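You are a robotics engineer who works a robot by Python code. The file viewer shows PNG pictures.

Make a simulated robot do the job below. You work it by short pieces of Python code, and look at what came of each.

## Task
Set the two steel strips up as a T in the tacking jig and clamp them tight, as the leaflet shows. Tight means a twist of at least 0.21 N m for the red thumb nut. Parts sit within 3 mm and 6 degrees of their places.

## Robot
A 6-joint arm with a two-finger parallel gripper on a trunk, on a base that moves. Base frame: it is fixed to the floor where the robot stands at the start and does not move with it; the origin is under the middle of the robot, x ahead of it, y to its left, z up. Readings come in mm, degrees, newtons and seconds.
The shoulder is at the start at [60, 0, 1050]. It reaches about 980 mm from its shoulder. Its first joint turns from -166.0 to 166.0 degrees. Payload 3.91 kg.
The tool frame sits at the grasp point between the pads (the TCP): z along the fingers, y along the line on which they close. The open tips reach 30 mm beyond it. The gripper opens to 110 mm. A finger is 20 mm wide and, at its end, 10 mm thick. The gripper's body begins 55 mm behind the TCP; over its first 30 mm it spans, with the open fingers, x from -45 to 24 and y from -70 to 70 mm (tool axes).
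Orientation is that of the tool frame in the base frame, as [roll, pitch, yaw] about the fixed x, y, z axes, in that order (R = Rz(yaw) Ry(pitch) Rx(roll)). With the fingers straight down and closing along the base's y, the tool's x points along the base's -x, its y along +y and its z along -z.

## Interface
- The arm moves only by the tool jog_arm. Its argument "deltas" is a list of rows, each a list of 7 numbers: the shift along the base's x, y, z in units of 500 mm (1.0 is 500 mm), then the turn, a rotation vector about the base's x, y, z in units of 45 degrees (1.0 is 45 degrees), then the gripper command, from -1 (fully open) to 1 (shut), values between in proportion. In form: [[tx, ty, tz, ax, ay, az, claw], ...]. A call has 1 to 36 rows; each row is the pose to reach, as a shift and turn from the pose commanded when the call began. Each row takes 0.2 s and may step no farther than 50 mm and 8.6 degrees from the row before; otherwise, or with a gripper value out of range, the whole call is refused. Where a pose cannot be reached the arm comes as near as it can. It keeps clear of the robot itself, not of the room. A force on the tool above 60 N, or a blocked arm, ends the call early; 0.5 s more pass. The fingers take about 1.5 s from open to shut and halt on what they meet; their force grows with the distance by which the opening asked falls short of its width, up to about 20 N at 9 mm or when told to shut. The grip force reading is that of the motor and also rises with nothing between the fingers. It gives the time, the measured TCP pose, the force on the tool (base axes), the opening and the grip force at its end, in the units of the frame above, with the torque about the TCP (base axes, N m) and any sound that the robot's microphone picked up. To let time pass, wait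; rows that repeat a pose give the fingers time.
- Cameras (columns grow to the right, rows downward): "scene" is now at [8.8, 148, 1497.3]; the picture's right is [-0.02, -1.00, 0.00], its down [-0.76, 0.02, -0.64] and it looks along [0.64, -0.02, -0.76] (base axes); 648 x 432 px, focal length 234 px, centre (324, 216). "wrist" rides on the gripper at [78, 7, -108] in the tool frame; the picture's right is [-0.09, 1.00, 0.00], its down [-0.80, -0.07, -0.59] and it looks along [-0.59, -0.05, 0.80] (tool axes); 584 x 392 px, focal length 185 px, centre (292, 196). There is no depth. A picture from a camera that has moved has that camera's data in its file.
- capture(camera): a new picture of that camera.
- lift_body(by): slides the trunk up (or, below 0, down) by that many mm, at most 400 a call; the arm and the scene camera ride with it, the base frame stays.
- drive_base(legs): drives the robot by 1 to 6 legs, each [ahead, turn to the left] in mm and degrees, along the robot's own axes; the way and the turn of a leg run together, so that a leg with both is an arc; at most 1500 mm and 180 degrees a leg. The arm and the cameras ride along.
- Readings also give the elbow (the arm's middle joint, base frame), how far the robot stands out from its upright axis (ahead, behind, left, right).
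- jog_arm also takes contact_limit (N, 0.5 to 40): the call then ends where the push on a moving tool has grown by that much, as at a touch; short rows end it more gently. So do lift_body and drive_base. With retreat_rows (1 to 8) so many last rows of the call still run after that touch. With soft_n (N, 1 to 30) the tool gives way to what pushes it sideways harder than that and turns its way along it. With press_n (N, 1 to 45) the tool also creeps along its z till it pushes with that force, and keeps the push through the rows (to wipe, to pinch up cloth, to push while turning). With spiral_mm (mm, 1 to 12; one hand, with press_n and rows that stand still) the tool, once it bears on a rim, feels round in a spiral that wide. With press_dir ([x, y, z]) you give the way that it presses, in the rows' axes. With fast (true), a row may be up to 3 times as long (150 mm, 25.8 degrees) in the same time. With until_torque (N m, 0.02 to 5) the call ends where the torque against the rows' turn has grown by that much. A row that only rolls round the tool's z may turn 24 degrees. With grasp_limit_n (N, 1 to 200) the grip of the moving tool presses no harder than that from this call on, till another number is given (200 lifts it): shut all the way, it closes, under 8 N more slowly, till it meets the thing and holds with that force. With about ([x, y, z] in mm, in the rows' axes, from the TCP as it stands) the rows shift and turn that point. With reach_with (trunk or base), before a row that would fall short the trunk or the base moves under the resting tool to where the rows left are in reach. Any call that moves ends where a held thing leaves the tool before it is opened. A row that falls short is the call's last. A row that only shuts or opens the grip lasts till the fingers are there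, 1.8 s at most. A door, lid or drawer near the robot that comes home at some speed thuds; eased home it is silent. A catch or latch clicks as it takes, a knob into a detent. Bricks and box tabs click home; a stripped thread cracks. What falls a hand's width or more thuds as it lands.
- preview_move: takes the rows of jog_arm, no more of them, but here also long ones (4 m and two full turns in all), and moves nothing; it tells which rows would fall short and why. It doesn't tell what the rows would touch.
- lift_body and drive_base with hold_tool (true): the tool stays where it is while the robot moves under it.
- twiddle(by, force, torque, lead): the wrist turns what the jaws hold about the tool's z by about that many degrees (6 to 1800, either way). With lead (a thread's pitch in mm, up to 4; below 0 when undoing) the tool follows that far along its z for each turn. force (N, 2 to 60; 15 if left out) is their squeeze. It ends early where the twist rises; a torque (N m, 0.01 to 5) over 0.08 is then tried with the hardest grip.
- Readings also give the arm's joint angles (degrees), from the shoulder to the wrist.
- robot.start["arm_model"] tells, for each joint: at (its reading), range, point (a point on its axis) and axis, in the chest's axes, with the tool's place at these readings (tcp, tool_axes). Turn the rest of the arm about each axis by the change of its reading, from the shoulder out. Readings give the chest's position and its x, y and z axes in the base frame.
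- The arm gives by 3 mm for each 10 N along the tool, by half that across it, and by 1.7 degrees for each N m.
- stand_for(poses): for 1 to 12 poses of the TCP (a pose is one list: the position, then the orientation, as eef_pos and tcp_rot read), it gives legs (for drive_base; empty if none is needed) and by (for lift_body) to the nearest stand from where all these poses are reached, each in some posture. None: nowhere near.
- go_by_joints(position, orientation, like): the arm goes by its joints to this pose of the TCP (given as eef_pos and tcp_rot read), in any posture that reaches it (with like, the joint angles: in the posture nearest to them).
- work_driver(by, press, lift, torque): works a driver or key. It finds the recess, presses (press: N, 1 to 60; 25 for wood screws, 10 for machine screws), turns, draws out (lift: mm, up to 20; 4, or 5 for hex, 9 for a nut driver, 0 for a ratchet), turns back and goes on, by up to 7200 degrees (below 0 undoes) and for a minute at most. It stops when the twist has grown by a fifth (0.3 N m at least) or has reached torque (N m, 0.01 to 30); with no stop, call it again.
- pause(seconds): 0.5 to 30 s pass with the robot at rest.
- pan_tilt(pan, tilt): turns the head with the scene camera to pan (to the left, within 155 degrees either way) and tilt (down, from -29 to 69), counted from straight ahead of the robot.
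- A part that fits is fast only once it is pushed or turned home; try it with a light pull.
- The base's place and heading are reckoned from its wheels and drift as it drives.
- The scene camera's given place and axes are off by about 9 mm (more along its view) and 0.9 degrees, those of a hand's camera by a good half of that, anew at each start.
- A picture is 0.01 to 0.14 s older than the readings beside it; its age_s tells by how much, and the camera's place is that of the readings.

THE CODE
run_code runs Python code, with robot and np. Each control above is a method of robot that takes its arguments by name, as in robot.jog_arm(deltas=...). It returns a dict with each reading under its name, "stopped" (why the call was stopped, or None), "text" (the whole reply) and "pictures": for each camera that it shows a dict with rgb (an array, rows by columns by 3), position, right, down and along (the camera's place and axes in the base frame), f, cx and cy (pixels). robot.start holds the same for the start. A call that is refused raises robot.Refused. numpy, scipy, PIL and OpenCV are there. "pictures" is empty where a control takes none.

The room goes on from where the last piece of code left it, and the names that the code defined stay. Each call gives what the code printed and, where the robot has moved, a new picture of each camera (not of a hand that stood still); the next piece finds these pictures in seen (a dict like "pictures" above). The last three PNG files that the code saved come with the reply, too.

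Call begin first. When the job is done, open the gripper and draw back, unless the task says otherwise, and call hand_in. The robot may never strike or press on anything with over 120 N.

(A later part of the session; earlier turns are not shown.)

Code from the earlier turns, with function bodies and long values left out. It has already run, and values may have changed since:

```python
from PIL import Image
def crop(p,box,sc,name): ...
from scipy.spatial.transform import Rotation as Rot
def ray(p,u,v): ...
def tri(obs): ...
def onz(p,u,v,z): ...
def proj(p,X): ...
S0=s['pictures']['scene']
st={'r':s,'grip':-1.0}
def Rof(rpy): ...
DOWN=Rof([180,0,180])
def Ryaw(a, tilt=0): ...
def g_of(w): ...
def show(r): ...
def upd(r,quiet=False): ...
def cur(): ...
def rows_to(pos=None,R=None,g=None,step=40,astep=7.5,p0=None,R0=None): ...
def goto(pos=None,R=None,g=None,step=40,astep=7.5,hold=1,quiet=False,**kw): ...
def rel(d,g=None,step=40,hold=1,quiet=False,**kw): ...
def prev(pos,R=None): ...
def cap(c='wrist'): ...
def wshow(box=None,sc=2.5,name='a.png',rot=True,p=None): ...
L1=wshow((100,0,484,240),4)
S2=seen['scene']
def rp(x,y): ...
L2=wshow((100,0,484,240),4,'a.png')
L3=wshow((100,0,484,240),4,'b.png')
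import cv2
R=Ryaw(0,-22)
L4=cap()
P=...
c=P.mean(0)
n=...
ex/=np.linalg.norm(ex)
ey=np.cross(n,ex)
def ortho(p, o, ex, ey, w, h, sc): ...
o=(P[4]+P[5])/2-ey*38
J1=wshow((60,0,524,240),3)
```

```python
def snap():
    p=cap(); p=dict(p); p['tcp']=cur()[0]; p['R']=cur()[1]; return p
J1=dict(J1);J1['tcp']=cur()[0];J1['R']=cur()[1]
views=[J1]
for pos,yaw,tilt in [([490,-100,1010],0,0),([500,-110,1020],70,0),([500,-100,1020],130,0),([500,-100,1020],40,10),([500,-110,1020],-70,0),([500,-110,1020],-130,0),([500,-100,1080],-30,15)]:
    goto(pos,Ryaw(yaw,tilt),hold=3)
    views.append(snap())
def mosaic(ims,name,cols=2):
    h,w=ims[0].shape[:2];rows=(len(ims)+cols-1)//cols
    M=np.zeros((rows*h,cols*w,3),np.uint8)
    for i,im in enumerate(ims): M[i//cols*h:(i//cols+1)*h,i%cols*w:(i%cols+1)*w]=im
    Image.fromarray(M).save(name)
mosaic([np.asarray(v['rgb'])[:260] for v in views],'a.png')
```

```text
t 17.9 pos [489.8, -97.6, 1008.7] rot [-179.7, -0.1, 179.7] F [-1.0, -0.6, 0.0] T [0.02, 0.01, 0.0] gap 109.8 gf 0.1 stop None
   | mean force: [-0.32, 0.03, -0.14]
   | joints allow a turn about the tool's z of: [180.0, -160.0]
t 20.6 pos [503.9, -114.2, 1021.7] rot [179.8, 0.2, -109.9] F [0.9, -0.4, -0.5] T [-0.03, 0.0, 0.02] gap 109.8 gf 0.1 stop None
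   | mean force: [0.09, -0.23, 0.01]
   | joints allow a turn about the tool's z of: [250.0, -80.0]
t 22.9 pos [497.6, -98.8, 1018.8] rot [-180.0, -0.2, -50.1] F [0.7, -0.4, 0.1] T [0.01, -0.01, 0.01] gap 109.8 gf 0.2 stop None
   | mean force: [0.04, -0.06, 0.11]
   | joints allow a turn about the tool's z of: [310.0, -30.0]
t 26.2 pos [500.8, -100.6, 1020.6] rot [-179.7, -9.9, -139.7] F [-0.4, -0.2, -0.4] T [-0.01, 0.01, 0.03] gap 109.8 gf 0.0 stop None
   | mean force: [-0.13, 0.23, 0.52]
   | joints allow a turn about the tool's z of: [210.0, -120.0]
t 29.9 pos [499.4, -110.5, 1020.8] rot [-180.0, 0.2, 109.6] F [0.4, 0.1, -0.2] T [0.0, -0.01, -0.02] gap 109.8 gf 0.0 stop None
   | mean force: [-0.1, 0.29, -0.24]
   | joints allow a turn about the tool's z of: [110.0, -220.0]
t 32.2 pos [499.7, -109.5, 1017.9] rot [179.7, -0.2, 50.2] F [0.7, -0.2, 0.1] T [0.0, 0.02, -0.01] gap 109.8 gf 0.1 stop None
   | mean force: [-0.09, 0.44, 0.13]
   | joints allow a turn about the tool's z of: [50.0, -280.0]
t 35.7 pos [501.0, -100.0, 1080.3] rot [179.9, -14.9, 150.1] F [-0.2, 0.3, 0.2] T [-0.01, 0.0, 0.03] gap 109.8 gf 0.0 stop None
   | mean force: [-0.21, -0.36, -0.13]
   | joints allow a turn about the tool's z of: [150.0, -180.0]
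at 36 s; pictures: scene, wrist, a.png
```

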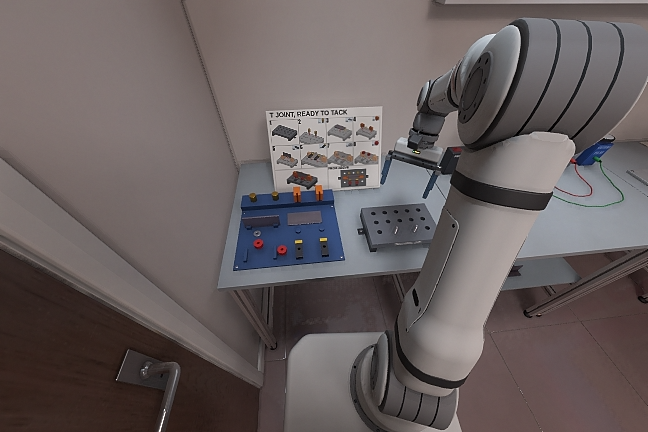

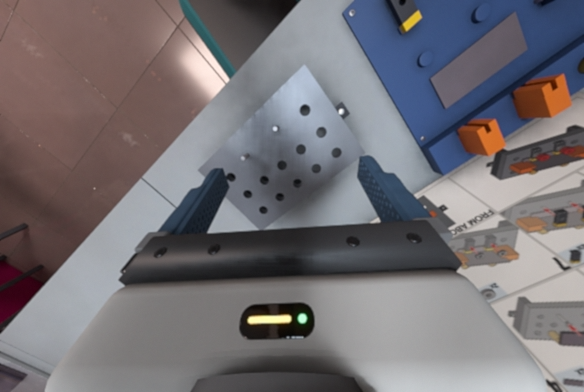

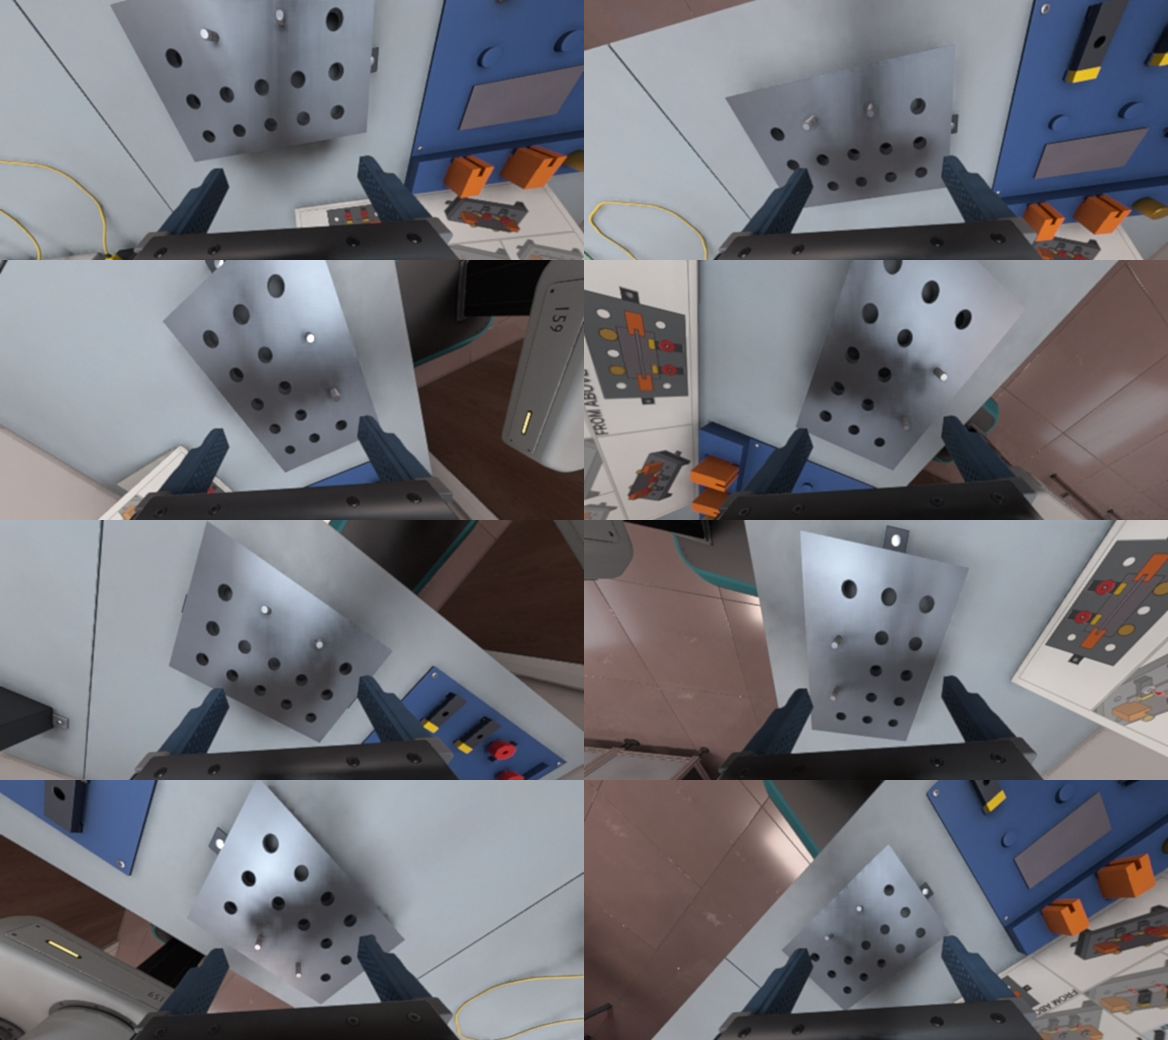

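```python
from scipy.optimize import least_squares
from scipy import ndimage as ndi
a=tri([(views[0],335,19),(views[1],918-584,106),(views[5],849-584,589-520)]);b=tri([(views[0],174,58),(views[1],777-584,134),(views[4],225,592-520)])
c_=tri([(views[0],337,112),(views[1],921-584,172),(views[5],926-584,604-520)])
print(a,b,c_)
for v in views:
    Rm=v['R'].as_matrix()
    print(np.round(Rm.T@(v['position']-v['tcp']),1),np.round(Rm.T@v['along'],4),np.round(Rm.T@v['right'],4),v['age_s'])
```

```text
(array([458. , -49.9, 902.8]), array([0.7, 0.4, 0.5])) (array([ 473.1, -212.5,  902.4]), array([0.5, 0.4, 0.6])) (array([538.7, -42.7, 901.9]), array([0.9, 0.7, 0.9]))
[  74.8    9.  -107.3] [-0.593  -0.0534  0.8034] [-8.940e-02  9.961e-01  1.000e-04] 0.027
[  75.4    7.2 -109.3] [-0.5931 -0.0532  0.8034] [-8.840e-02  9.961e-01  7.000e-04] 0.026
[  78.3    7.7 -106.9] [-0.5902 -0.0517  0.8056] [-8.690e-02  9.962e-01  3.000e-04] 0.026
[  79.     6.3 -107.9] [-0.5929 -0.0523  0.8036] [-8.82e-02  9.96e-01 -3.00e-04] 0.025
[  77.     6.1 -108.5] [-0.5936 -0.0531  0.803 ] [-8.990e-02  9.959e-01 -6.000e-04] 0.023
[  77.1    9.3 -106.7] [-0.592  -0.051   0.8044] [-8.530e-02  9.964e-01  4.000e-04] 0.022
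[  79.5    6.8 -109.5] [-0.5935 -0.0517  0.8032] [-0.0886  0.9961 -0.0013] 0.021
[  76.9    8.  -109.1] [-0.5922 -0.0548  0.8039] [-0.0896  0.9959  0.0018] 0.02
at 36 s; pictures: none, as the robot has not moved
```

```python
for i in range(3):
    r=robot.capture(camera='wrist'); p=r['pictures']['wrist']
    print([k for k in r], r.get('eef_pos'), r.get('tcp_rot'), p['position'],p['along'])
print(r['text'])
for i in range(2):
    r=robot.pause(seconds=0.5); print(r['eef_pos'],r['tcp_rot'],r['joint angles'],r['chest position'],r['robot x, y, heading'])
print(st['r']['eef_pos'])
```

```text
['stopped', 'text', 'taken', 'pictures'] None None [ 464.8  -70.2 1205.5] [ 0.2903 -0.2285 -0.9292]
['stopped', 'text', 'taken', 'pictures'] None None [ 464.8  -70.2 1205.5] [ 0.2903 -0.2285 -0.9292]
['stopped', 'text', 'taken', 'pictures'] None None [ 464.8  -70.2 1205.5] [ 0.2903 -0.2285 -0.9292]
taken
[501.1, -100.0, 1080.3] [-180.0, -14.8, 150.0] [14.6, 17.8, 0.0, 100.1, 4.0, 76.4, 14.0] [0.3, 0.4, 1050.8] [-3.1, -2.6, 0.2]
[501.0, -100.0, 1080.3] [-180.0, -14.8, 150.0] [14.6, 17.8, 0.0, 100.1, 4.0, 76.4, 14.0] [0.3, 0.4, 1050.8] [-3.1, -2.6, 0.2]
[501.0, -100.0, 1080.3]
at 37 s; pictures: scene, wrist
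```

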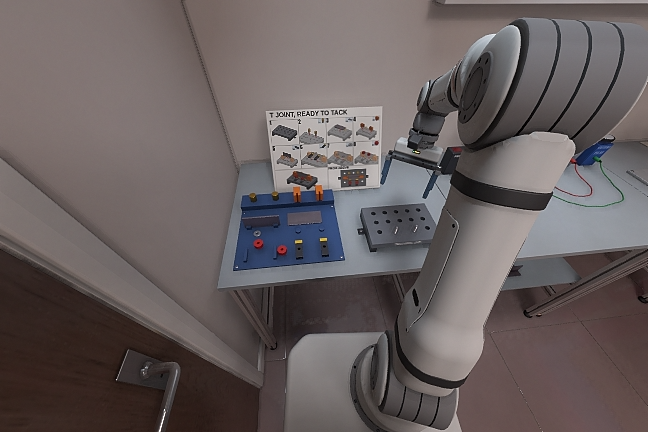

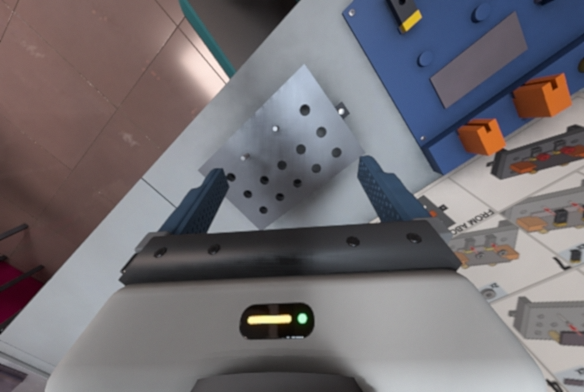

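```python
def gray(p): return np.asarray(p['rgb']).astype(float).mean(2)
def projN(p,X):
    d=np.asarray(X,float)-p['position'];z=d@p['along']
    return np.stack([p['cx']+p['f']*(d@p['right'])/z,p['cy']+p['f']*(d@p['down'])/z],-1)
def samp(G,uv): return ndi.map_coordinates(G,[uv[...,1]-0.5,uv[...,0]-0.5],order=1,mode='nearest')
def circfit(p,X,r0,G=None,sign=1,rng=2.5,it=3,angs=None):
    # edge of a horizontal circle; sign=1: brighter outside
    G=gray(p) if G is None else G
    X=np.array(X,float);th=np.radians(np.arange(0,360,10)) if angs is None else np.radians(angs);r=r0
    for k in range(it):
        rs=r+np.linspace(-rng,rng,41)
        P=X+np.stack([np.cos(th)[:,None]*rs,np.sin(th)[:,None]*rs,0*th[:,None]*rs],-1)
        I=ndi.gaussian_filter1d(samp(G,projN(p,P)),3,axis=1,order=1,mode='nearest')*sign
        j=I.argmax(1);w=np.sqrt(np.clip(I.max(1),0,None)/max(1e-6,I.max()))*((j>0)&(j<40))
        pts=np.stack([np.cos(th),np.sin(th)],1)*rs[j][:,None]
        f=least_squares(lambda q:w*(np.linalg.norm(pts-q[:2],axis=1)-q[2]),[0,0,r],loss='soft_l1',f_scale=0.2)
        X[:2]+=f.x[:2];r=f.x[2]
    return X,r,np.sqrt(np.mean(f.fun**2))
# jig frame: u to far side, v to the left; origin the middle hole of the middle row
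HO=[(1,j) for j in (2,1,0,-1,-2)]+[(0,j) for j in (2,1,0,-1,-2)]+[(-1,2),(-1,-2)]
def jig(q,u,v,h=0):
    a=np.radians(q[3]);return np.array([q[0]+u*np.cos(a)-v*np.sin(a),q[1]+u*np.sin(a)+v*np.cos(a),q[2]+h])
q0=[505.8,-127.5,902.4,5.2,40.7]
# finger/body mask
def free(uv):
    u,v=uv
    if v<8 or v>222 or u<8 or u>576: return False
    if v>160 and 150<u<237: return False
    if v>148 and 350<u<450: return False
    return True
obs=[]
for i,v in enumerate(views):
    out=[]
    for h in HO:
        X=jig(q0,h[0]*q0[4],h[1]*q0[4])
        if not free(proj(v,X)): continue
        Xf,rr,e=circfit(v,X,8.3,rng=3.5)
        out.append((h,np.round(Xf-X,1)[:2].tolist(),round(rr,1),round(e,2)))
        if e<0.3 and 7.3<rr<9.3: obs.append((i,h,proj(v,Xf)))
    print(i,out)
```

```text
0 [((1, 2), [-0.2, -0.5], np.float64(7.8), np.float64(0.09)), ((1, 1), [-0.1, -0.4], np.float64(7.9), np.float64(0.1)), ((1, 0), [-0.1, -0.2], np.float64(7.8), np.float64(0.14)), ((1, -1), [0.0, 0.0], np.float64(7.7), np.float64(0.11)), ((1, -2), [0.2, 0.3], np.float64(7.5), np.float64(0.15)), ((0, 2), [0.0, -0.5], np.float64(7.9), np.float64(0.07)), ((0, 1), [0.1, -0.6], np.float64(7.9), np.float64(0.04)), ((0, 0), [0.2, -0.2], np.float64(7.9), np.float64(0.1)), ((0, -1), [0.2, -0.1], np.float64(7.8), np.float64(0.09)), ((0, -2), [0.3, 0.1], np.float64(7.6), np.float64(0.14)), ((-1, 2), [-0.0, -0.5], np.float64(7.9), np.float64(0.12)), ((-1, -2), [0.4, -0.0], np.float64(7.7), np.float64(0.11))]
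1 [((1, 2), [1.1, 0.3], np.float64(7.8), np.float64(0.17)), ((1, 1), [1.0, 0.4], np.float64(7.8), np.float64(0.14)), ((1, 0), [1.1, 0.4], np.float64(7.7), np.float64(0.18)), ((1, -1), [1.2, 0.6], np.float64(7.6), np.float64(0.17)), ((0, 2), [1.4, 0.4], np.float64(7.8), np.float64(0.1)), ((0, 1), [1.3, 0.3], np.float64(7.8), np.float64(0.11)), ((0, 0), [1.4, 0.2], np.float64(7.7), np.float64(0.12)), ((0, -1), [1.3, 0.3], np.float64(7.6), np.float64(0.14)), ((-1, 2), [1.1, 0.1], np.float64(7.9), np.float64(0.09)), ((-1, -2), [1.3, 0.4], np.float64(7.7), np.float64(0.13))]
2 [((1, 2), [-1.1, -2.3], np.float64(7.4), np.float64(0.18)), ((1, 1), [-1.0, -1.9], np.float64(7.6), np.float64(0.16)), ((1, 0), [-1.0, -1.4], np.float64(7.8), np.float64(0.13)), ((1, -1), [-0.9, -1.0], np.float64(7.8), np.float64(0.08)), ((1, -2), [-0.9, -0.6], np.float64(7.8), np.float64(0.05)), ((0, 2), [-0.6, -2.2], np.float64(7.4), np.float64(0.18)), ((0, 1), [-0.6, -1.7], np.float64(7.6), np.float64(0.11)), ((0, 0), [-0.5, -1.2], np.float64(7.9), np.float64(0.12)), ((0, -1), [-0.5, -1.1], np.float64(7.8), np.float64(0.08)), ((0, -2), [-0.6, -0.6], np.float64(7.9), np.float64(0.07)), ((-1, 2), [-0.4, -2.1], np.float64(7.4), np.float64(0.18)), ((-1, -2), [-0.0, -0.8], np.float64(7.9), np.float64(0.06))]
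3 [((1, 2), [0.4, -0.2], np.float64(7.5), np.float64(0.11)), ((1, 1), [0.3, 0.1], np.float64(7.8), np.float64(0.32)), ((1, 0), [0.3, -1.3], np.float64(6.7), np.float64(0.76)), ((1, -1), [0.6, 0.2], np.float64(7.9), np.float64(0.06)), ((0, 2), [0.5, -0.2], np.float64(7.4), np.float64(0.2)), ((0, 1), [0.4, 0.1], np.float64(7.7), np.float64(0.12)), ((0, 0), [0.4, 0.1], np.float64(7.7), np.float64(0.5)), ((0, -1), [0.7, 0.2], np.float64(7.8), np.float64(0.1)), ((0, -2), [0.8, 0.2], np.float64(7.9), np.float64(0.04)), ((-1, 2), [0.6, -0.4], np.float64(7.3), np.float64(0.17)), ((-1, -2), [0.7, 0.0], np.float64(7.7), np.float64(0.13))]
4 [((1, 2), [1.1, -0.3], np.float64(7.6), np.float64(0.19)), ((1, 1), [1.2, -0.2], np.float64(7.8), np.float64(0.16)), ((1, 0), [1.2, -0.4], np.float64(7.7), np.float64(0.11)), ((1, -1), [1.1, -0.3], np.float64(7.6), np.float64(0.11)), ((1, -2), [1.0, -0.3], np.float64(7.6), np.float64(0.14)), ((0, 2), [1.2, -0.3], np.float64(7.7), np.float64(0.19)), ((0, 1), [1.2, -0.2], np.float64(7.8), np.float64(0.12)), ((0, 0), [1.1, -0.4], np.float64(7.8), np.float64(0.13)), ((0, -1), [0.9, -0.3], np.float64(7.8), np.float64(0.1)), ((0, -2), [1.0, -0.3], np.float64(7.8), np.float64(0.09)), ((-1, 2), [1.0, -0.2], np.float64(7.7), np.float64(0.12)), ((-1, -2), [1.1, -0.4], np.float64(7.8), np.float64(0.09))]
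5 [((1, 2), [-0.0, 0.6], np.float64(8.0), np.float64(0.04)), ((1, 1), [0.1, 0.9], np.float64(7.8), np.float64(0.1)), ((1, 0), [0.1, 1.1], np.float64(7.6), np.float64(0.12)), ((1, -1), [0.1, 1.5], np.float64(7.5), np.float64(0.15)), ((1, -2), [0.4, 1.9], np.float64(7.3), np.float64(0.24)), ((0, 2), [0.5, 0.5], np.float64(7.9), np.float64(0.07)), ((0, 1), [0.4, 0.8], np.float64(7.7), np.float64(0.08)), ((0, 0), [0.5, 1.0], np.float64(7.6), np.float64(0.13)), ((0, -1), [0.6, 1.6], np.float64(7.5), np.float64(0.14)), ((0, -2), [0.6, 2.1], np.float64(7.2), np.float64(0.17)), ((-1, 2), [0.6, 0.4], np.float64(7.7), np.float64(0.05)), ((-1, -2), [1.0, 1.9], np.float64(7.2), np.float64(0.16))]
6 [((1, 2), [0.2, 1.9], np.float64(7.8), np.float64(0.07)), ((1, 1), [0.2, 1.9], np.float64(7.7), np.float64(0.08)), ((1, 0), [0.1, 2.0], np.float64(7.8), np.float64(0.09)), ((1, -1), [0.1, 2.1], np.float64(7.7), np.float64(0.15)), ((0, 2), [0.3, 1.9], np.float64(7.5), np.float64(0.11)), ((0, 1), [0.1, 1.9], np.float64(7.7), np.float64(0.09)), ((0, 0), [0.2, 2.0], np.float64(7.8), np.float64(0.11)), ((0, -1), [0.3, 2.3], np.float64(7.5), np.float64(0.17)), ((0, -2), [0.3, 2.4], np.float64(7.3), np.float64(0.18)), ((-1, 2), [0.5, 1.8], np.float64(7.4), np.float64(0.11)), ((-1, -2), [0.5, 2.5], np.float64(7.2), np.float64(0.16))]
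7 [((1, 2), [-0.4, -0.2], np.float64(7.7), np.float64(0.18)), ((1, 1), [-0.5, 0.1], np.float64(7.7), np.float64(0.16)), ((1, 0), [-0.6, 0.2], np.float64(7.3), np.float64(0.45)), ((1, -1), [-0.6, 0.6], np.float64(7.2), np.float64(0.21)), ((1, -2), [-0.7, 0.9], np.float64(7.1), np.float64(0.27)), ((0, 2), [-0.2, -0.3], np.float64(7.8), np.float64(0.16)), ((0, 1), [-0.4, 0.1], np.float64(7.7), np.float64(0.18)), ((0, 0), [-0.4, 0.4], np.float64(7.6), np.float64(0.19)), ((0, -1), [-0.5, 0.7], np.float64(7.3), np.float64(0.27)), ((0, -2), [-0.3, 1.1], np.float64(7.1), np.float64(0.22)), ((-1, 2), [0.0, -0.2], np.float64(7.5), np.float64(0.1))]
at 37 s; pictures: none, as the robot has not moved
```

```python
CAM_T=np.array([77.5,7.4,-108.2])
def axes(p): return np.stack([p['right'],p['down'],p['along']],1)
def corr(p,c,d=None):
    A=axes(p);U,_,Vt=np.linalg.svd(A);A=U@Vt
    pos=p['position']+A@c[:3];A2=A@Rot.from_rotvec(c[3:6],degrees=True).as_matrix()
    if d is not None:
        pos=pos+d[:3];A2=Rot.from_rotvec(d[3:6],degrees=True).as_matrix()@A2
    o=dict(p);o.update(position=pos,right=A2[:,0],down=A2[:,1],along=A2[:,2]);return o
Atool=np.mean([v['R'].as_matrix().T@axes(v) for v in views],0)
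def viatcp(v):
    o=dict(v);Rm=v['R'].as_matrix();A=Rm@Atool
    o.update(position=v['tcp']+Rm@CAM_T,right=A[:,0],down=A[:,1],along=A[:,2]);return o
def res(x,src,per,sp=1.0,sr=0.15):
    q=x[:5];c=x[5:11];D=x[11:].reshape(-1,6) if per else None
    vs=[corr(src(v),c,D[i] if per else None) for i,v in enumerate(views)]
    r=[(proj(vs[i],jig(q,h[0]*q[4],h[1]*q[4]))-uv)/0.1 for i,h,uv in obs]
    r=list(np.ravel(r))+list(c[:3]/3)+list(c[3:]/0.4)
    if per: r+=list((D[:,:3]/sp).ravel())+list((D[:,3:]/sr).ravel())
    return np.array(r)
np.set_printoptions(suppress=True,precision=2,linewidth=160)
for name,src in [('cam',lambda v:v),('tcp',viatcp)]:
    for per in (0,1):
        f=least_squares(res,np.r_[q0,np.zeros(6+per*6*len(views))],args=(src,per),loss='soft_l1')
        print(name,per,f.x[:11],'rms px',0.1*np.sqrt(np.mean(f.fun[:2*len(obs)]**2)))
        if per: print(f.x[11:].reshape(-1,6))
```

```text
cam 0 [ 506.29 -127.21  900.48    4.99   40.61   -2.23   -1.55    1.15   -0.25    0.39    0.56] rms px 0.5680323421460677
cam 1 [ 506.43 -127.02  904.36    5.23   40.2     1.19    0.09    0.52   -0.18   -0.2    -0.07] rms px 0.05660956707566814
[[-0.51  0.16 -0.11  0.01 -0.03 -0.05]
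 [-0.46 -0.33 -0.74 -0.02  0.   -0.05]
 [ 0.79  0.87  1.15  0.03 -0.09 -0.02]
 [ 0.36 -0.05 -0.3   0.02 -0.04 -0.05]
 [-0.18  0.11 -0.89 -0.04  0.06  0.05]
 [-0.24 -0.21  0.91  0.03 -0.01 -0.05]
 [ 0.24 -0.91 -0.17 -0.08 -0.02  0.11]
 [ 0.1   0.34  0.43  0.02 -0.    0.07]]
tcp 0 [ 504.43 -126.57  906.59    4.     39.32    1.17   -0.98    3.81   -0.22   -0.54    1.16] rms px 0.5547079874798106
tcp 1 [ 504.94 -126.83  906.45    5.14   39.71    1.33    0.14    1.5    -0.17   -0.25   -0.  ] rms px 0.05715992311445226
[[ 0.27  1.28 -0.85  0.05 -0.09 -0.11]
 [ 0.45 -0.65  0.56 -0.08 -0.1  -0.06]
 [-0.88  0.36  0.04 -0.08  0.02  0.06]
 [ 0.52 -0.32 -0.33  0.01 -0.04 -0.05]
 [-0.06 -0.29 -0.51 -0.01  0.04 -0.05]
 [ 0.23 -0.28 -0.42  0.08 -0.02  0.11]
 [-0.41  0.32  1.38 -0.07  0.02  0.07]
 [-0.28 -0.03  0.52 -0.03  0.04  0.02]]
at 37 s; pictures: none, as the robot has not moved
```

```python
def avgsrc(v):
    t=viatcp(v);o=dict(v)
    for k in ['position','right','down','along']: o[k]=(np.array(v[k])+t[k])/2
    return o
def res2(x): 
    xx=x.copy();return np.r_[res(xx,avgsrc,1,0.55,0.08),(x[4]-40)/0.01]
f=least_squares(res2,np.r_[q0,np.zeros(6+6*len(views))],loss='soft_l1')
print(f.x[:11]);print(f.x[11:].reshape(-1,6))
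cov=np.linalg.inv(f.jac.T@f.jac);print('sd',np.sqrt(np.diag(cov))[:11])
Q=f.x[:5].copy();CC=f.x[5:11].copy();DV=f.x[11:].reshape(-1,6)
vc=[corr(avgsrc(v),CC,DV[i]) for i,v in enumerate(views)]
def csnap():
    return corr(avgsrc(snap()),CC)
U=np.array([np.cos(np.radians(Q[3])),np.sin(np.radians(Q[3])),0]);V=np.array([-U[1],U[0],0]);Z=np.array([0,0,1.])
JY=Q[3]
tv=[]
for pos,yaw,tilt in [([500,100,1040],5,0),([500,180,1000],5,0),([500,310,1000],5,0),([600,310,1030],5,0),([600,170,1030],5,0)]:
    goto(pos,Ryaw(yaw,tilt),hold=3,quiet=True)
    tv.append(csnap())
mosaic([np.asarray(v['rgb'])[:240][::-1,::-1] for v in tv[1:]],'a.png')
im=Image.open('a.png');im.resize((int(im.width*1.4),int(im.height*1.4)),Image.BICUBIC).save('a.png')
```

```text
[ 505.59 -126.92  904.15    5.06   40.      1.45   -0.45    1.76   -0.18   -0.29    0.07]
[[-0.02  0.53 -0.48  0.04 -0.02 -0.08]
 [-0.02 -0.55 -0.07 -0.03 -0.01 -0.04]
 [-0.01  0.41  0.49  0.   -0.02  0.02]
 [ 0.49 -0.09 -0.35  0.   -0.04 -0.04]
 [-0.15 -0.05 -0.76 -0.01  0.04 -0.  ]
 [-0.07 -0.03  0.12  0.02  0.    0.02]
 [-0.09 -0.28  0.54 -0.05  0.01  0.08]
 [-0.02  0.1   0.36  0.    0.    0.03]]
sd [0.3  0.27 2.1  0.34 0.01 0.56 1.24 1.73 0.08 0.2  0.28]
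at 44 s; pictures: scene, wrist, a.png
```

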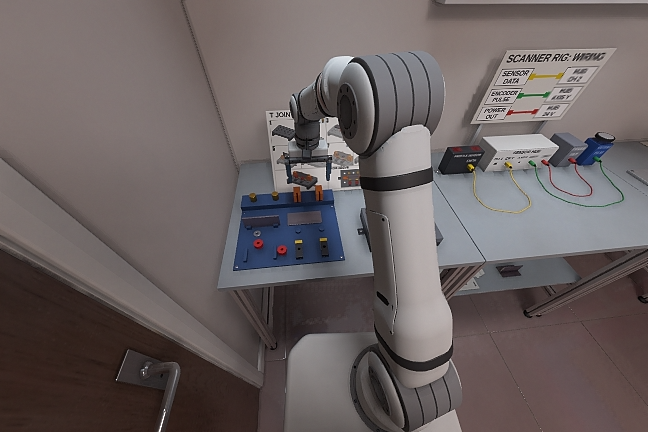

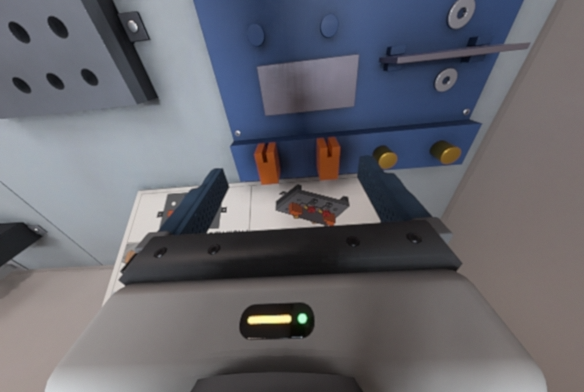

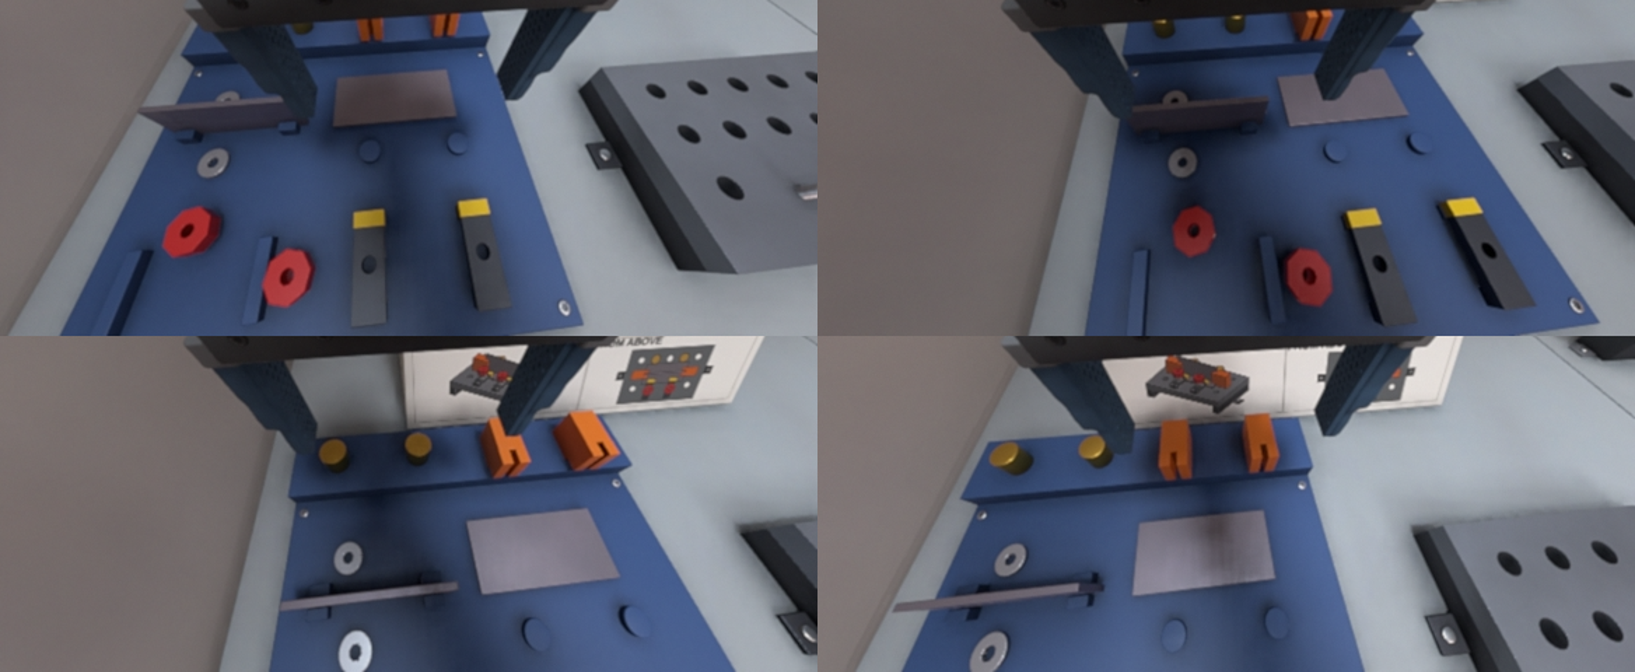

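```python
def mo(X,Y):
    j=int(X/1.4//584);i=int(Y/1.4//240)
    return (tv[1+i*2+j],584-(X/1.4-j*584),240-(Y/1.4-i*240))
for n_,pts in dict(screw=[(565,307),(1576,304)],washer1=[(213,162),(1182,162),(355,651),(989,652)],washer2=[(348,557),(1010,559)],nut1=[(187,230),(1194,231)],nut2=[(288,276),(1309,275)],
   cl1=[(368,264),(1380,264)],cl2=[(483,252),(1488,250)],flatA=[(332,127),(1289,126),(482,594),(1133,596)],flatB=[(456,118),(1409,115),(619,577),(1276,579)],flatC=[(467,521),(1138,525)],flatD=[(587,508),(1264,510)],
   pin1=[(332,452),(1005,455)],pin2=[(418,445),(1093,448)],webL=[(281,606),(895,608),(140,107)],webR=[(458,586),(1078,588)],stub=[(370,152),(1335,152),(538,636),(1173,636)]).items():
    print(n_,tri([mo(*q) for q in pts]))
def top(p,c,w,h,sc): return ortho(p,c,-V,U,w,h,sc)
Image.fromarray(top(tv[1],[450,200,858],300,200,5)).save('a.png')
Image.fromarray(top(tv[4],[570,220,862],380,220,4)).save('b.png')
```

```text
screw (array([394. ,  72.5, 864.9]), array([0.2, 0.2]))
washer1 (array([488. , 349.7, 870.4]), array([0.7, 0.9, 0.7, 0.4]))
washer2 (array([547. , 362.2, 872.1]), array([0.5, 0.5]))
nut1 (array([436.4, 334. , 888.9]), array([0.9, 0.9]))
nut2 (array([411.6, 257.5, 886.1]), array([0.5, 0.5]))
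cl1 (array([417.2, 206.6, 880.9]), array([0.8, 0.8]))
cl2 (array([424.1, 126.3, 879. ]), array([0.3, 0.3]))
flatA (array([520.8, 250.7, 869.6]), array([1.1, 0.8, 1.1, 0.9]))
flatB (array([531.9, 130.7, 867.6]), array([1. , 0.7, 0.9, 0.6]))
flatC (array([574.4, 255.4, 873.3]), array([1.3, 1.3]))
flatD (array([587.6, 135.6, 868.2]), array([0.5, 0.5]))
pin1 (array([627.1, 380.8, 911.1]), array([0.5, 0.5]))
pin2 (array([634.4, 300.7, 910.4]), array([0.6, 0.6]))
webL (array([516.2, 391.7, 919. ]), array([0.9, 1.3, 1.1]))
webR (array([525.9, 276. , 915. ]), array([0.5, 0.5]))
stub (array([496.1, 213.3, 871.3]), array([0.8, 1.2, 0.9, 0.4]))
at 44 s; pictures: a.png, b.png
```

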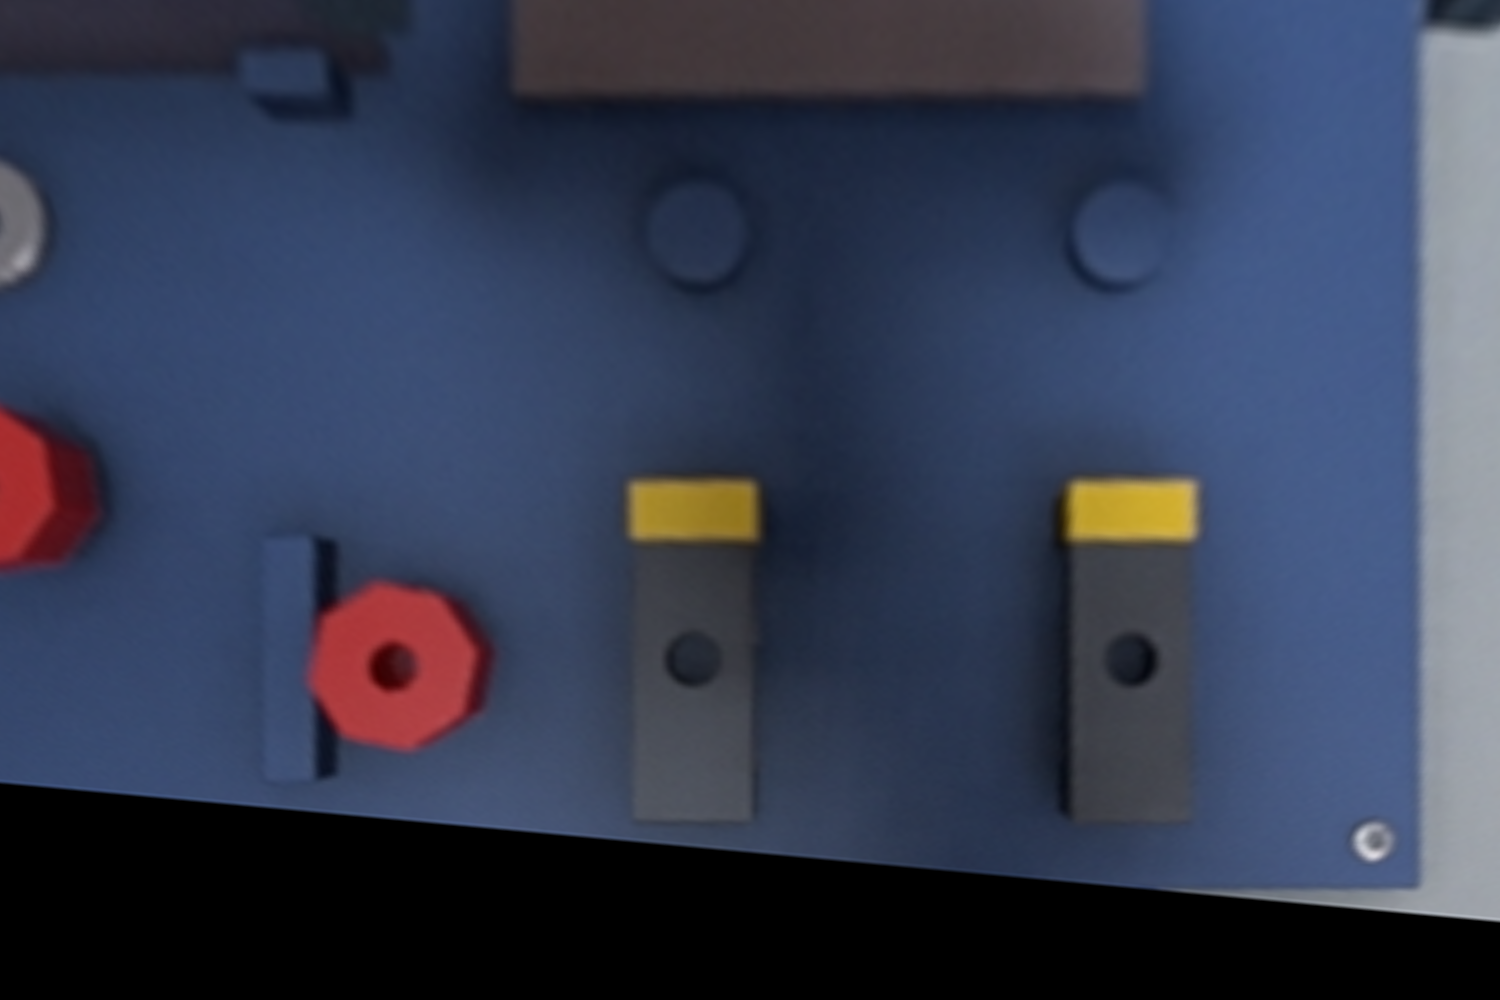

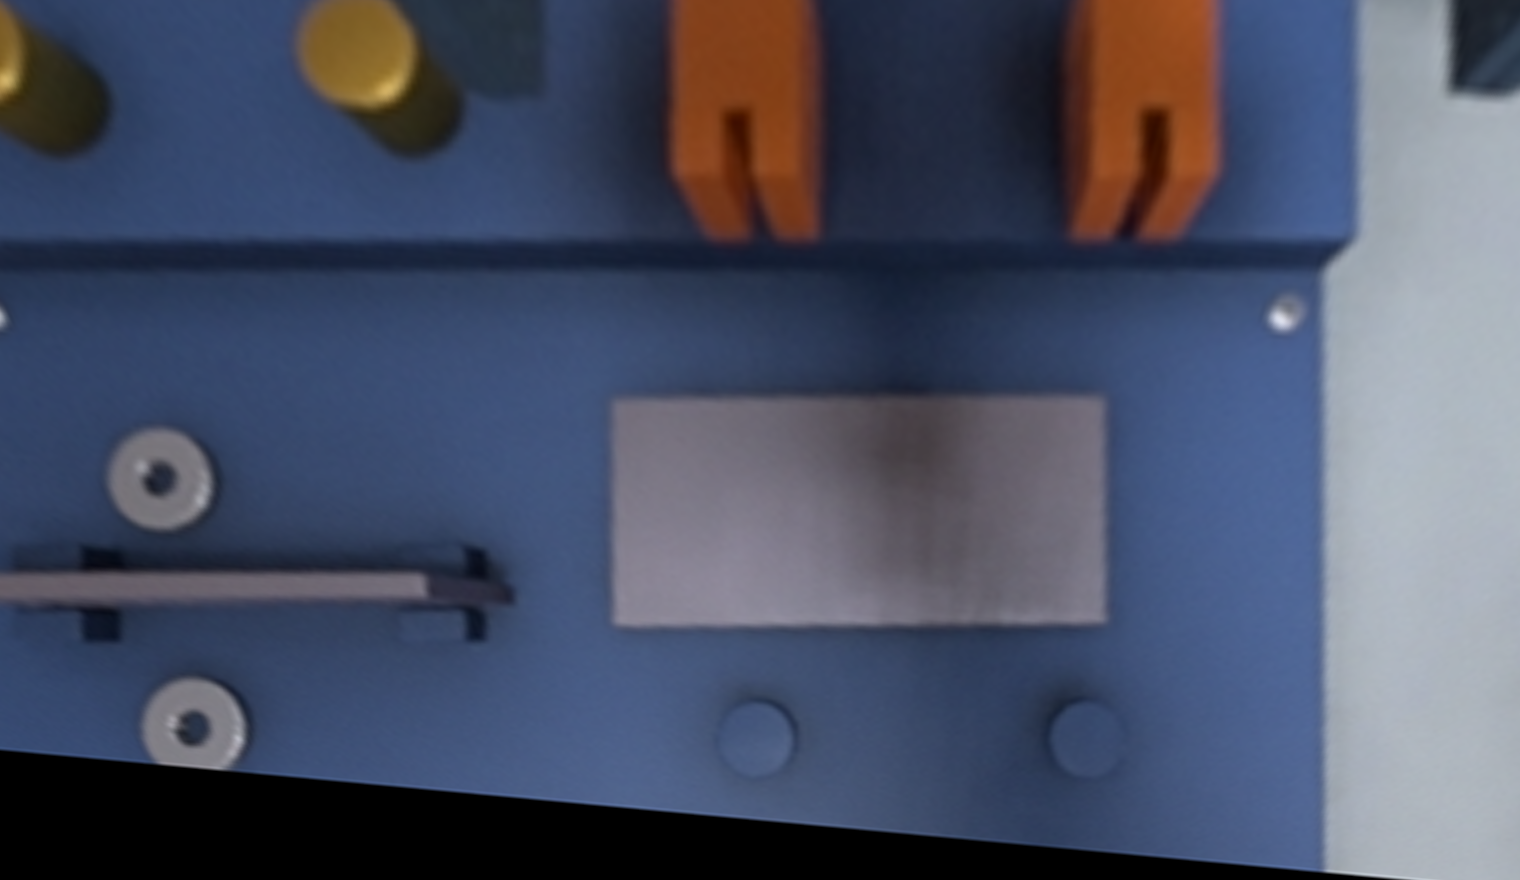

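```python
def meas():
    # TCP pose as the mean of the arm's reading and the hand camera's given place
    p=cap();A=axes(p);Uu,_,Vt=np.linalg.svd(A@Atool.T);Rc=Rot.from_matrix(Uu@Vt)
    pe,Re=cur();Rm=Rot.concatenate([Rc,Re]).mean()
    return (pe+p['position']-Rm.apply(CAM_T))/2,Rm,p
E={}
def reset():
    E['p'],E['R'],E['pic']=meas();E['n']=1
def filt(d,rv):
    pp=E['p']+d;Rp=Rot.from_rotvec(rv,degrees=True)*E['R']
    pm,Rm,E['pic']=meas();E['n']=min(E['n']+1,5);k=1/E['n']
    E['inn']=pm-pp
    if np.linalg.norm(pm-pp)>3.0: k=1;E['n']=1
    E['p']=pp+k*(pm-pp);dr=(Rm*Rp.inv()).as_rotvec()
    kr=1 if np.degrees(np.linalg.norm(dr))>0.8 else k
    E['R']=Rot.from_rotvec(kr*dr)*Rp
def tojig(X):
    d=np.array(X,float)-Q[:3];return np.array([d@U,d@V,d[2]])
def J(u,v,h): return Q[:3]+u*U+v*V+h*Z
def RJ(a=0,tilt=0): return Ryaw(JY+a,tilt)
def status(r):
    e=(E['R']*RJ().inv()).as_rotvec(degrees=True)
    yaw=(np.degrees(np.arctan2(*(-E['R'].as_matrix()[:2,0])[::-1]))-JY+180)%360-180
    zz=E['R'].as_matrix()[:,2]
    print('t',r['clock'],'jig',tojig(E['p']),'yaw %.2f'%yaw,'lean',np.degrees([zz@U,zz@V]),'F',np.array([np.dot(r['contact_force'],U),np.dot(r['contact_force'],V),r['contact_force'][2]]),'T',r['ft_torque'],'gap',r['finger_gap'],'gf',r['finger_force'],'stop',r['stopped'])
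    for l in r['text'].split('\n'):
        if not any(l.startswith(k) for k in ['clock','eef_pos','tcp_rot','contact_force','ft_torque','finger_','elbow','trunk travel','robot x','stands out','chest','head pan','joint angles','joints allow']): print('   |',l)
def run(rows,quiet=False,**kw):
    rows=[[float(x) for x in r] for r in rows]
    r=robot.jog_arm(deltas=rows,**kw);st['r']=r;st['grip']=rows[-1][6]
    if r['stopped'] or any(k in kw for k in ('press_n','soft_n','about')): reset()
    else: filt(np.array(rows[-1][:3])*500,np.array(rows[-1][3:6])*45)
    if not quiet or r['stopped']: status(r)
    return r
def mv(pos=None,R=None,w=None,step=35,astep=7.5,hold=2,quiet=False,**kw):
    g=None if w is None else g_of(w)
    rows=rows_to(pos,R,g,step,astep,p0=E['p'],R0=E['R'])
    rows+=[rows[-1]]*hold
    assert len(rows)<=36
    return run(rows,quiet,**kw)
def mj(u,v,h,a=None,tilt=0,**kw): return mv(J(u,v,h),None if a is None else RJ(a,tilt),**kw)
def dj(du,dv,dh,**kw): return mv(E['p']+du*U+dv*V+dh*Z,None,**kw)
def grip(w,n=2,**kw): return run([[0,0,0,0,0,0,g_of(w)]]*n,**kw)
def pic():
    # the last hand picture, placed by the filtered pose and the fitted mounting
    p=dict(E['pic']);Rm=E['R'].as_matrix();A=Rm@Atool
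    p.update(position=E['p']+Rm@CAM_T,right=A[:,0],down=A[:,1],along=A[:,2],tcp=E['p'].copy(),R=E['R'])
    return corr(p,CC)
reset()
mj(20,20,130,0,w=0)
mj(20,20,45,0)
mj(20,20,24,step=2,contact_limit=3,hold=0)
r=robot.pause(seconds=0.6);st['r']=r;reset();status(r)
P_touch=pic()
```

```text
t 46.6 jig [ 19.22  19.9  129.95] yaw -0.11 lean [-0.03 -0.03] F [-0.85  0.58 -0.6 ] T [0.04, 0.02, -0.02] gap 0.0 gf 16.1 stop None
   | mean force: [-0.21, -0.67, -0.1]
t 47.7 jig [20.09 19.03 44.96] yaw -0.09 lean [-0.01 -0.02] F [ 0.23  0.28 -0.6 ] T [0.0, -0.01, -0.02] gap 0.0 gf 16.0 stop None
   | mean force: [0.27, 0.24, -0.19]
t 50.1 jig [20.07 20.05 30.97] yaw -0.25 lean [-0.13 -0.08] F [0.71 0.04 1.1 ] T [-0.01, -0.04, 0.03] gap 0.0 gf 16.1 stop stopped in row 10: the force on the tool changed by as much as was asked; the commanded pose now lies on the row's line, as far along as the tool got
   | stopped in row 10: the force on the tool changed by as much as was asked; the commanded pose now lies on the row's line, as far along as the tool got
t 50.7 jig [20.07 20.06 30.97] yaw -0.25 lean [-0.13 -0.08] F [-0.52 -0.16  0.3 ] T [-0.01, -0.02, -0.03] gap 0.0 gf 16.2 stop None
   | mean force: [-0.27, 0.08, 0.95]
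at 51 s; pictures: scene, wrist
```

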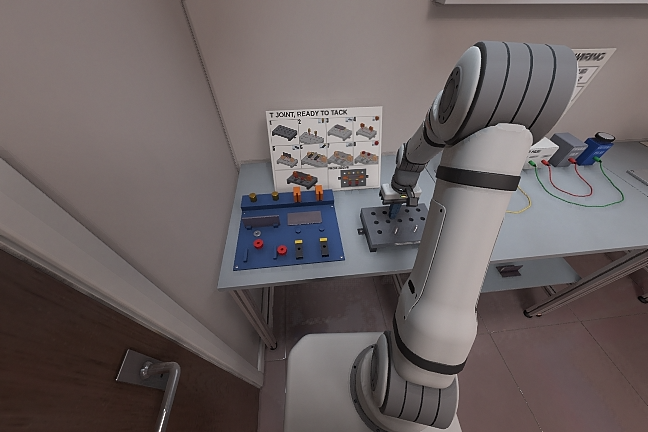

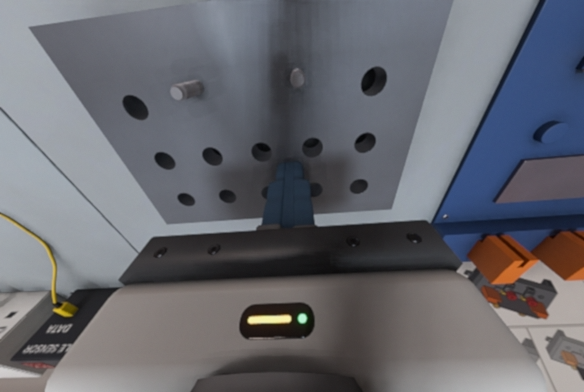

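```python
def holeobs(p,hs=HO,mask=free,verbose=False):
    o=[]
    for h in hs:
        X=J(h[0]*40,h[1]*40,0)
        if not mask(proj(p,X)): continue
        Xf,rr,e=circfit(p,X,7.9,rng=2.5)
        if verbose: print(h,tojig(Xf),round(rr,2),round(e,2))
        if e<0.25 and 7.3<rr<8.3: o.append((X,proj(p,Xf)))
    return o
def locate(p,hs=HO,mask=free,verbose=False,sr=0.12):
    o=holeobs(p,hs,mask,verbose)
    def rs(d):
        q=corr(p,np.zeros(6),d)
        return np.r_[np.ravel([(proj(q,X)-uv)/0.12 for X,uv in o]),d[:3]/1.0,d[3:]/sr]
    f=least_squares(rs,np.zeros(6),loss='soft_l1')
    q=corr(p,np.zeros(6),f.x)
    dR=Rot.from_rotvec(f.x[3:],degrees=True)
    q['tcp']=q['position']+dR.apply(p['tcp']-p['position']);q['R']=dR*p['R']
    print('locate n',len(o),'shift',f.x,'rms',round(0.12*np.sqrt(np.mean(f.fun[:-6]**2)),3),'tcp jig',tojig(q['tcp']))
    return q
hs=[h for h in HO if h not in [(1,0),(1,1)]]
q=locate(P_touch,hs,verbose=True)
Image.fromarray(top(q,J(10,20,0),100,70,12)).save('a.png')
```

```text
(0, 2) [ 0.47 79.21  0.  ] 7.77 0.11
(0, 1) [ 0.45 39.09  0.  ] 7.9 0.07
(0, 0) [ 0.42 -0.96  0.  ] 7.85 0.07
(0, -1) [  0.35 -41.01   0.  ] 7.76 0.1
(-1, 2) [-39.69  79.24   0.  ] 7.89 0.07
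(-1, -2) [-39.77 -81.03   0.  ] 7.84 0.08
locate n 6 shift [-0.29  0.92 -0.27 -0.04  0.03  0.03] rms 0.033 tcp jig [19.81 20.98 30.66]
at 51 s; pictures: a.png
```

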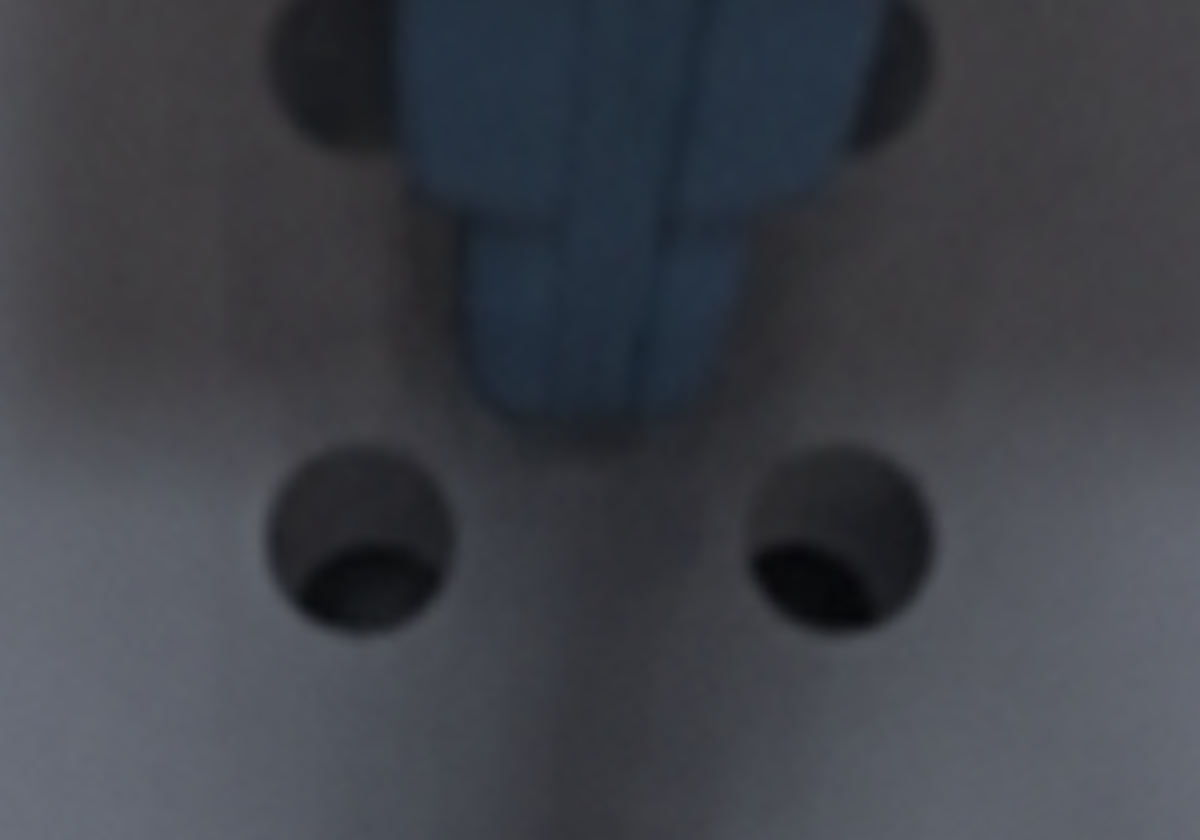

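```python
TIP=30.7
mj(20,20,130,0,w=50)
def plane(p,a,b):
    o,d1=ray(p,*a);_,d2=ray(p,*b);n=np.cross(d1,d2);return o,n/np.linalg.norm(n)
# room corner, as a vertical line
def xyray(p,uv):
    o,d=ray(p,*uv);return o[:2],d[:2]/np.linalg.norm(d[:2])
A=np.zeros((2,2));b=np.zeros(2)
for p,uv in [(L1,rp(60,425)),(L2,rp(150,450)),(S0,(232,150)),(S2,(215,100))]:
    o,d=xyray(p,uv);M=np.eye(2)-np.outer(d,d);A+=M;b+=M@o;print(o,d)
cw=np.linalg.solve(A,b);print('corner',cw,tojig([*cw,900]))
for n_,X in dict(pin1=[627.1,380.8,911.1],pin2=[634.4,300.7,910.4],w1=[488,349.7,870.4],w2=[547,362.2,872.1],n1=[436.4,334,888.9],n2=[411.6,257.5,886.1],c1=[417.2,206.6,880.9],c2=[424.1,126.3,879],fA=[520.8,250.7,869.6],fD=[587.6,135.6,868.2],wL=[516.2,391.7,919],wR=[525.9,276,915]).items(): print(n_,tojig(X))
print('stud R',[tojig(tri([(vc[0],204.5,34.5),(vc[2],310.5,338-260),(vc[4],265,609-520),(vc[5],834-584,697-520)])[0])],tri([(vc[0],204.5,34.5),(vc[2],310.5,338-260),(vc[4],265,609-520),(vc[5],834-584,697-520)])[1])
ims=[top(v,J(-48,0,40),110,40,6) for v in vc]
mosaic(ims,'a.png')
```

```text
t 51.8 jig [ 18.17  22.35 130.49] yaw 0.14 lean [-0.01 -0.04] F [-0.45  0.54 -0.3 ] T [0.03, -0.04, 0.0] gap 50.1 gf 0.0 stop None
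   | mean force: [0.11, -0.23, 0.03]
[523.7 155.1] [0.7  0.71]
[548.2 246.6] [0.79 0.62]
[  8.8 148. ] [0.92 0.39]
[  9.1 147.9] [0.92 0.39]
corner [889.34 522.61] [439.59 613.12  -4.15]
pin1 [165.86 495.01   6.95]
pin2 [166.06 414.58   6.25]
w1 [ 24.55 476.31 -33.75]
w2 [ 84.43 483.56 -32.05]
n1 [-28.23 465.23 -15.25]
n2 [-59.69 391.22 -18.05]
c1 [-58.6  340.02 -23.25]
c2 [-58.82 259.43 -25.15]
fA [ 48.49 374.81 -34.55]
fD [104.86 254.26 -35.95]
wL [ 56.35 515.66  14.85]
wR [ 55.8  399.56  10.85]
stud R [array([-48.05, -32.56,  24.35])] [0.7 0.4 0.5 0.7]
at 52 s; pictures: scene, wrist, a.png
```

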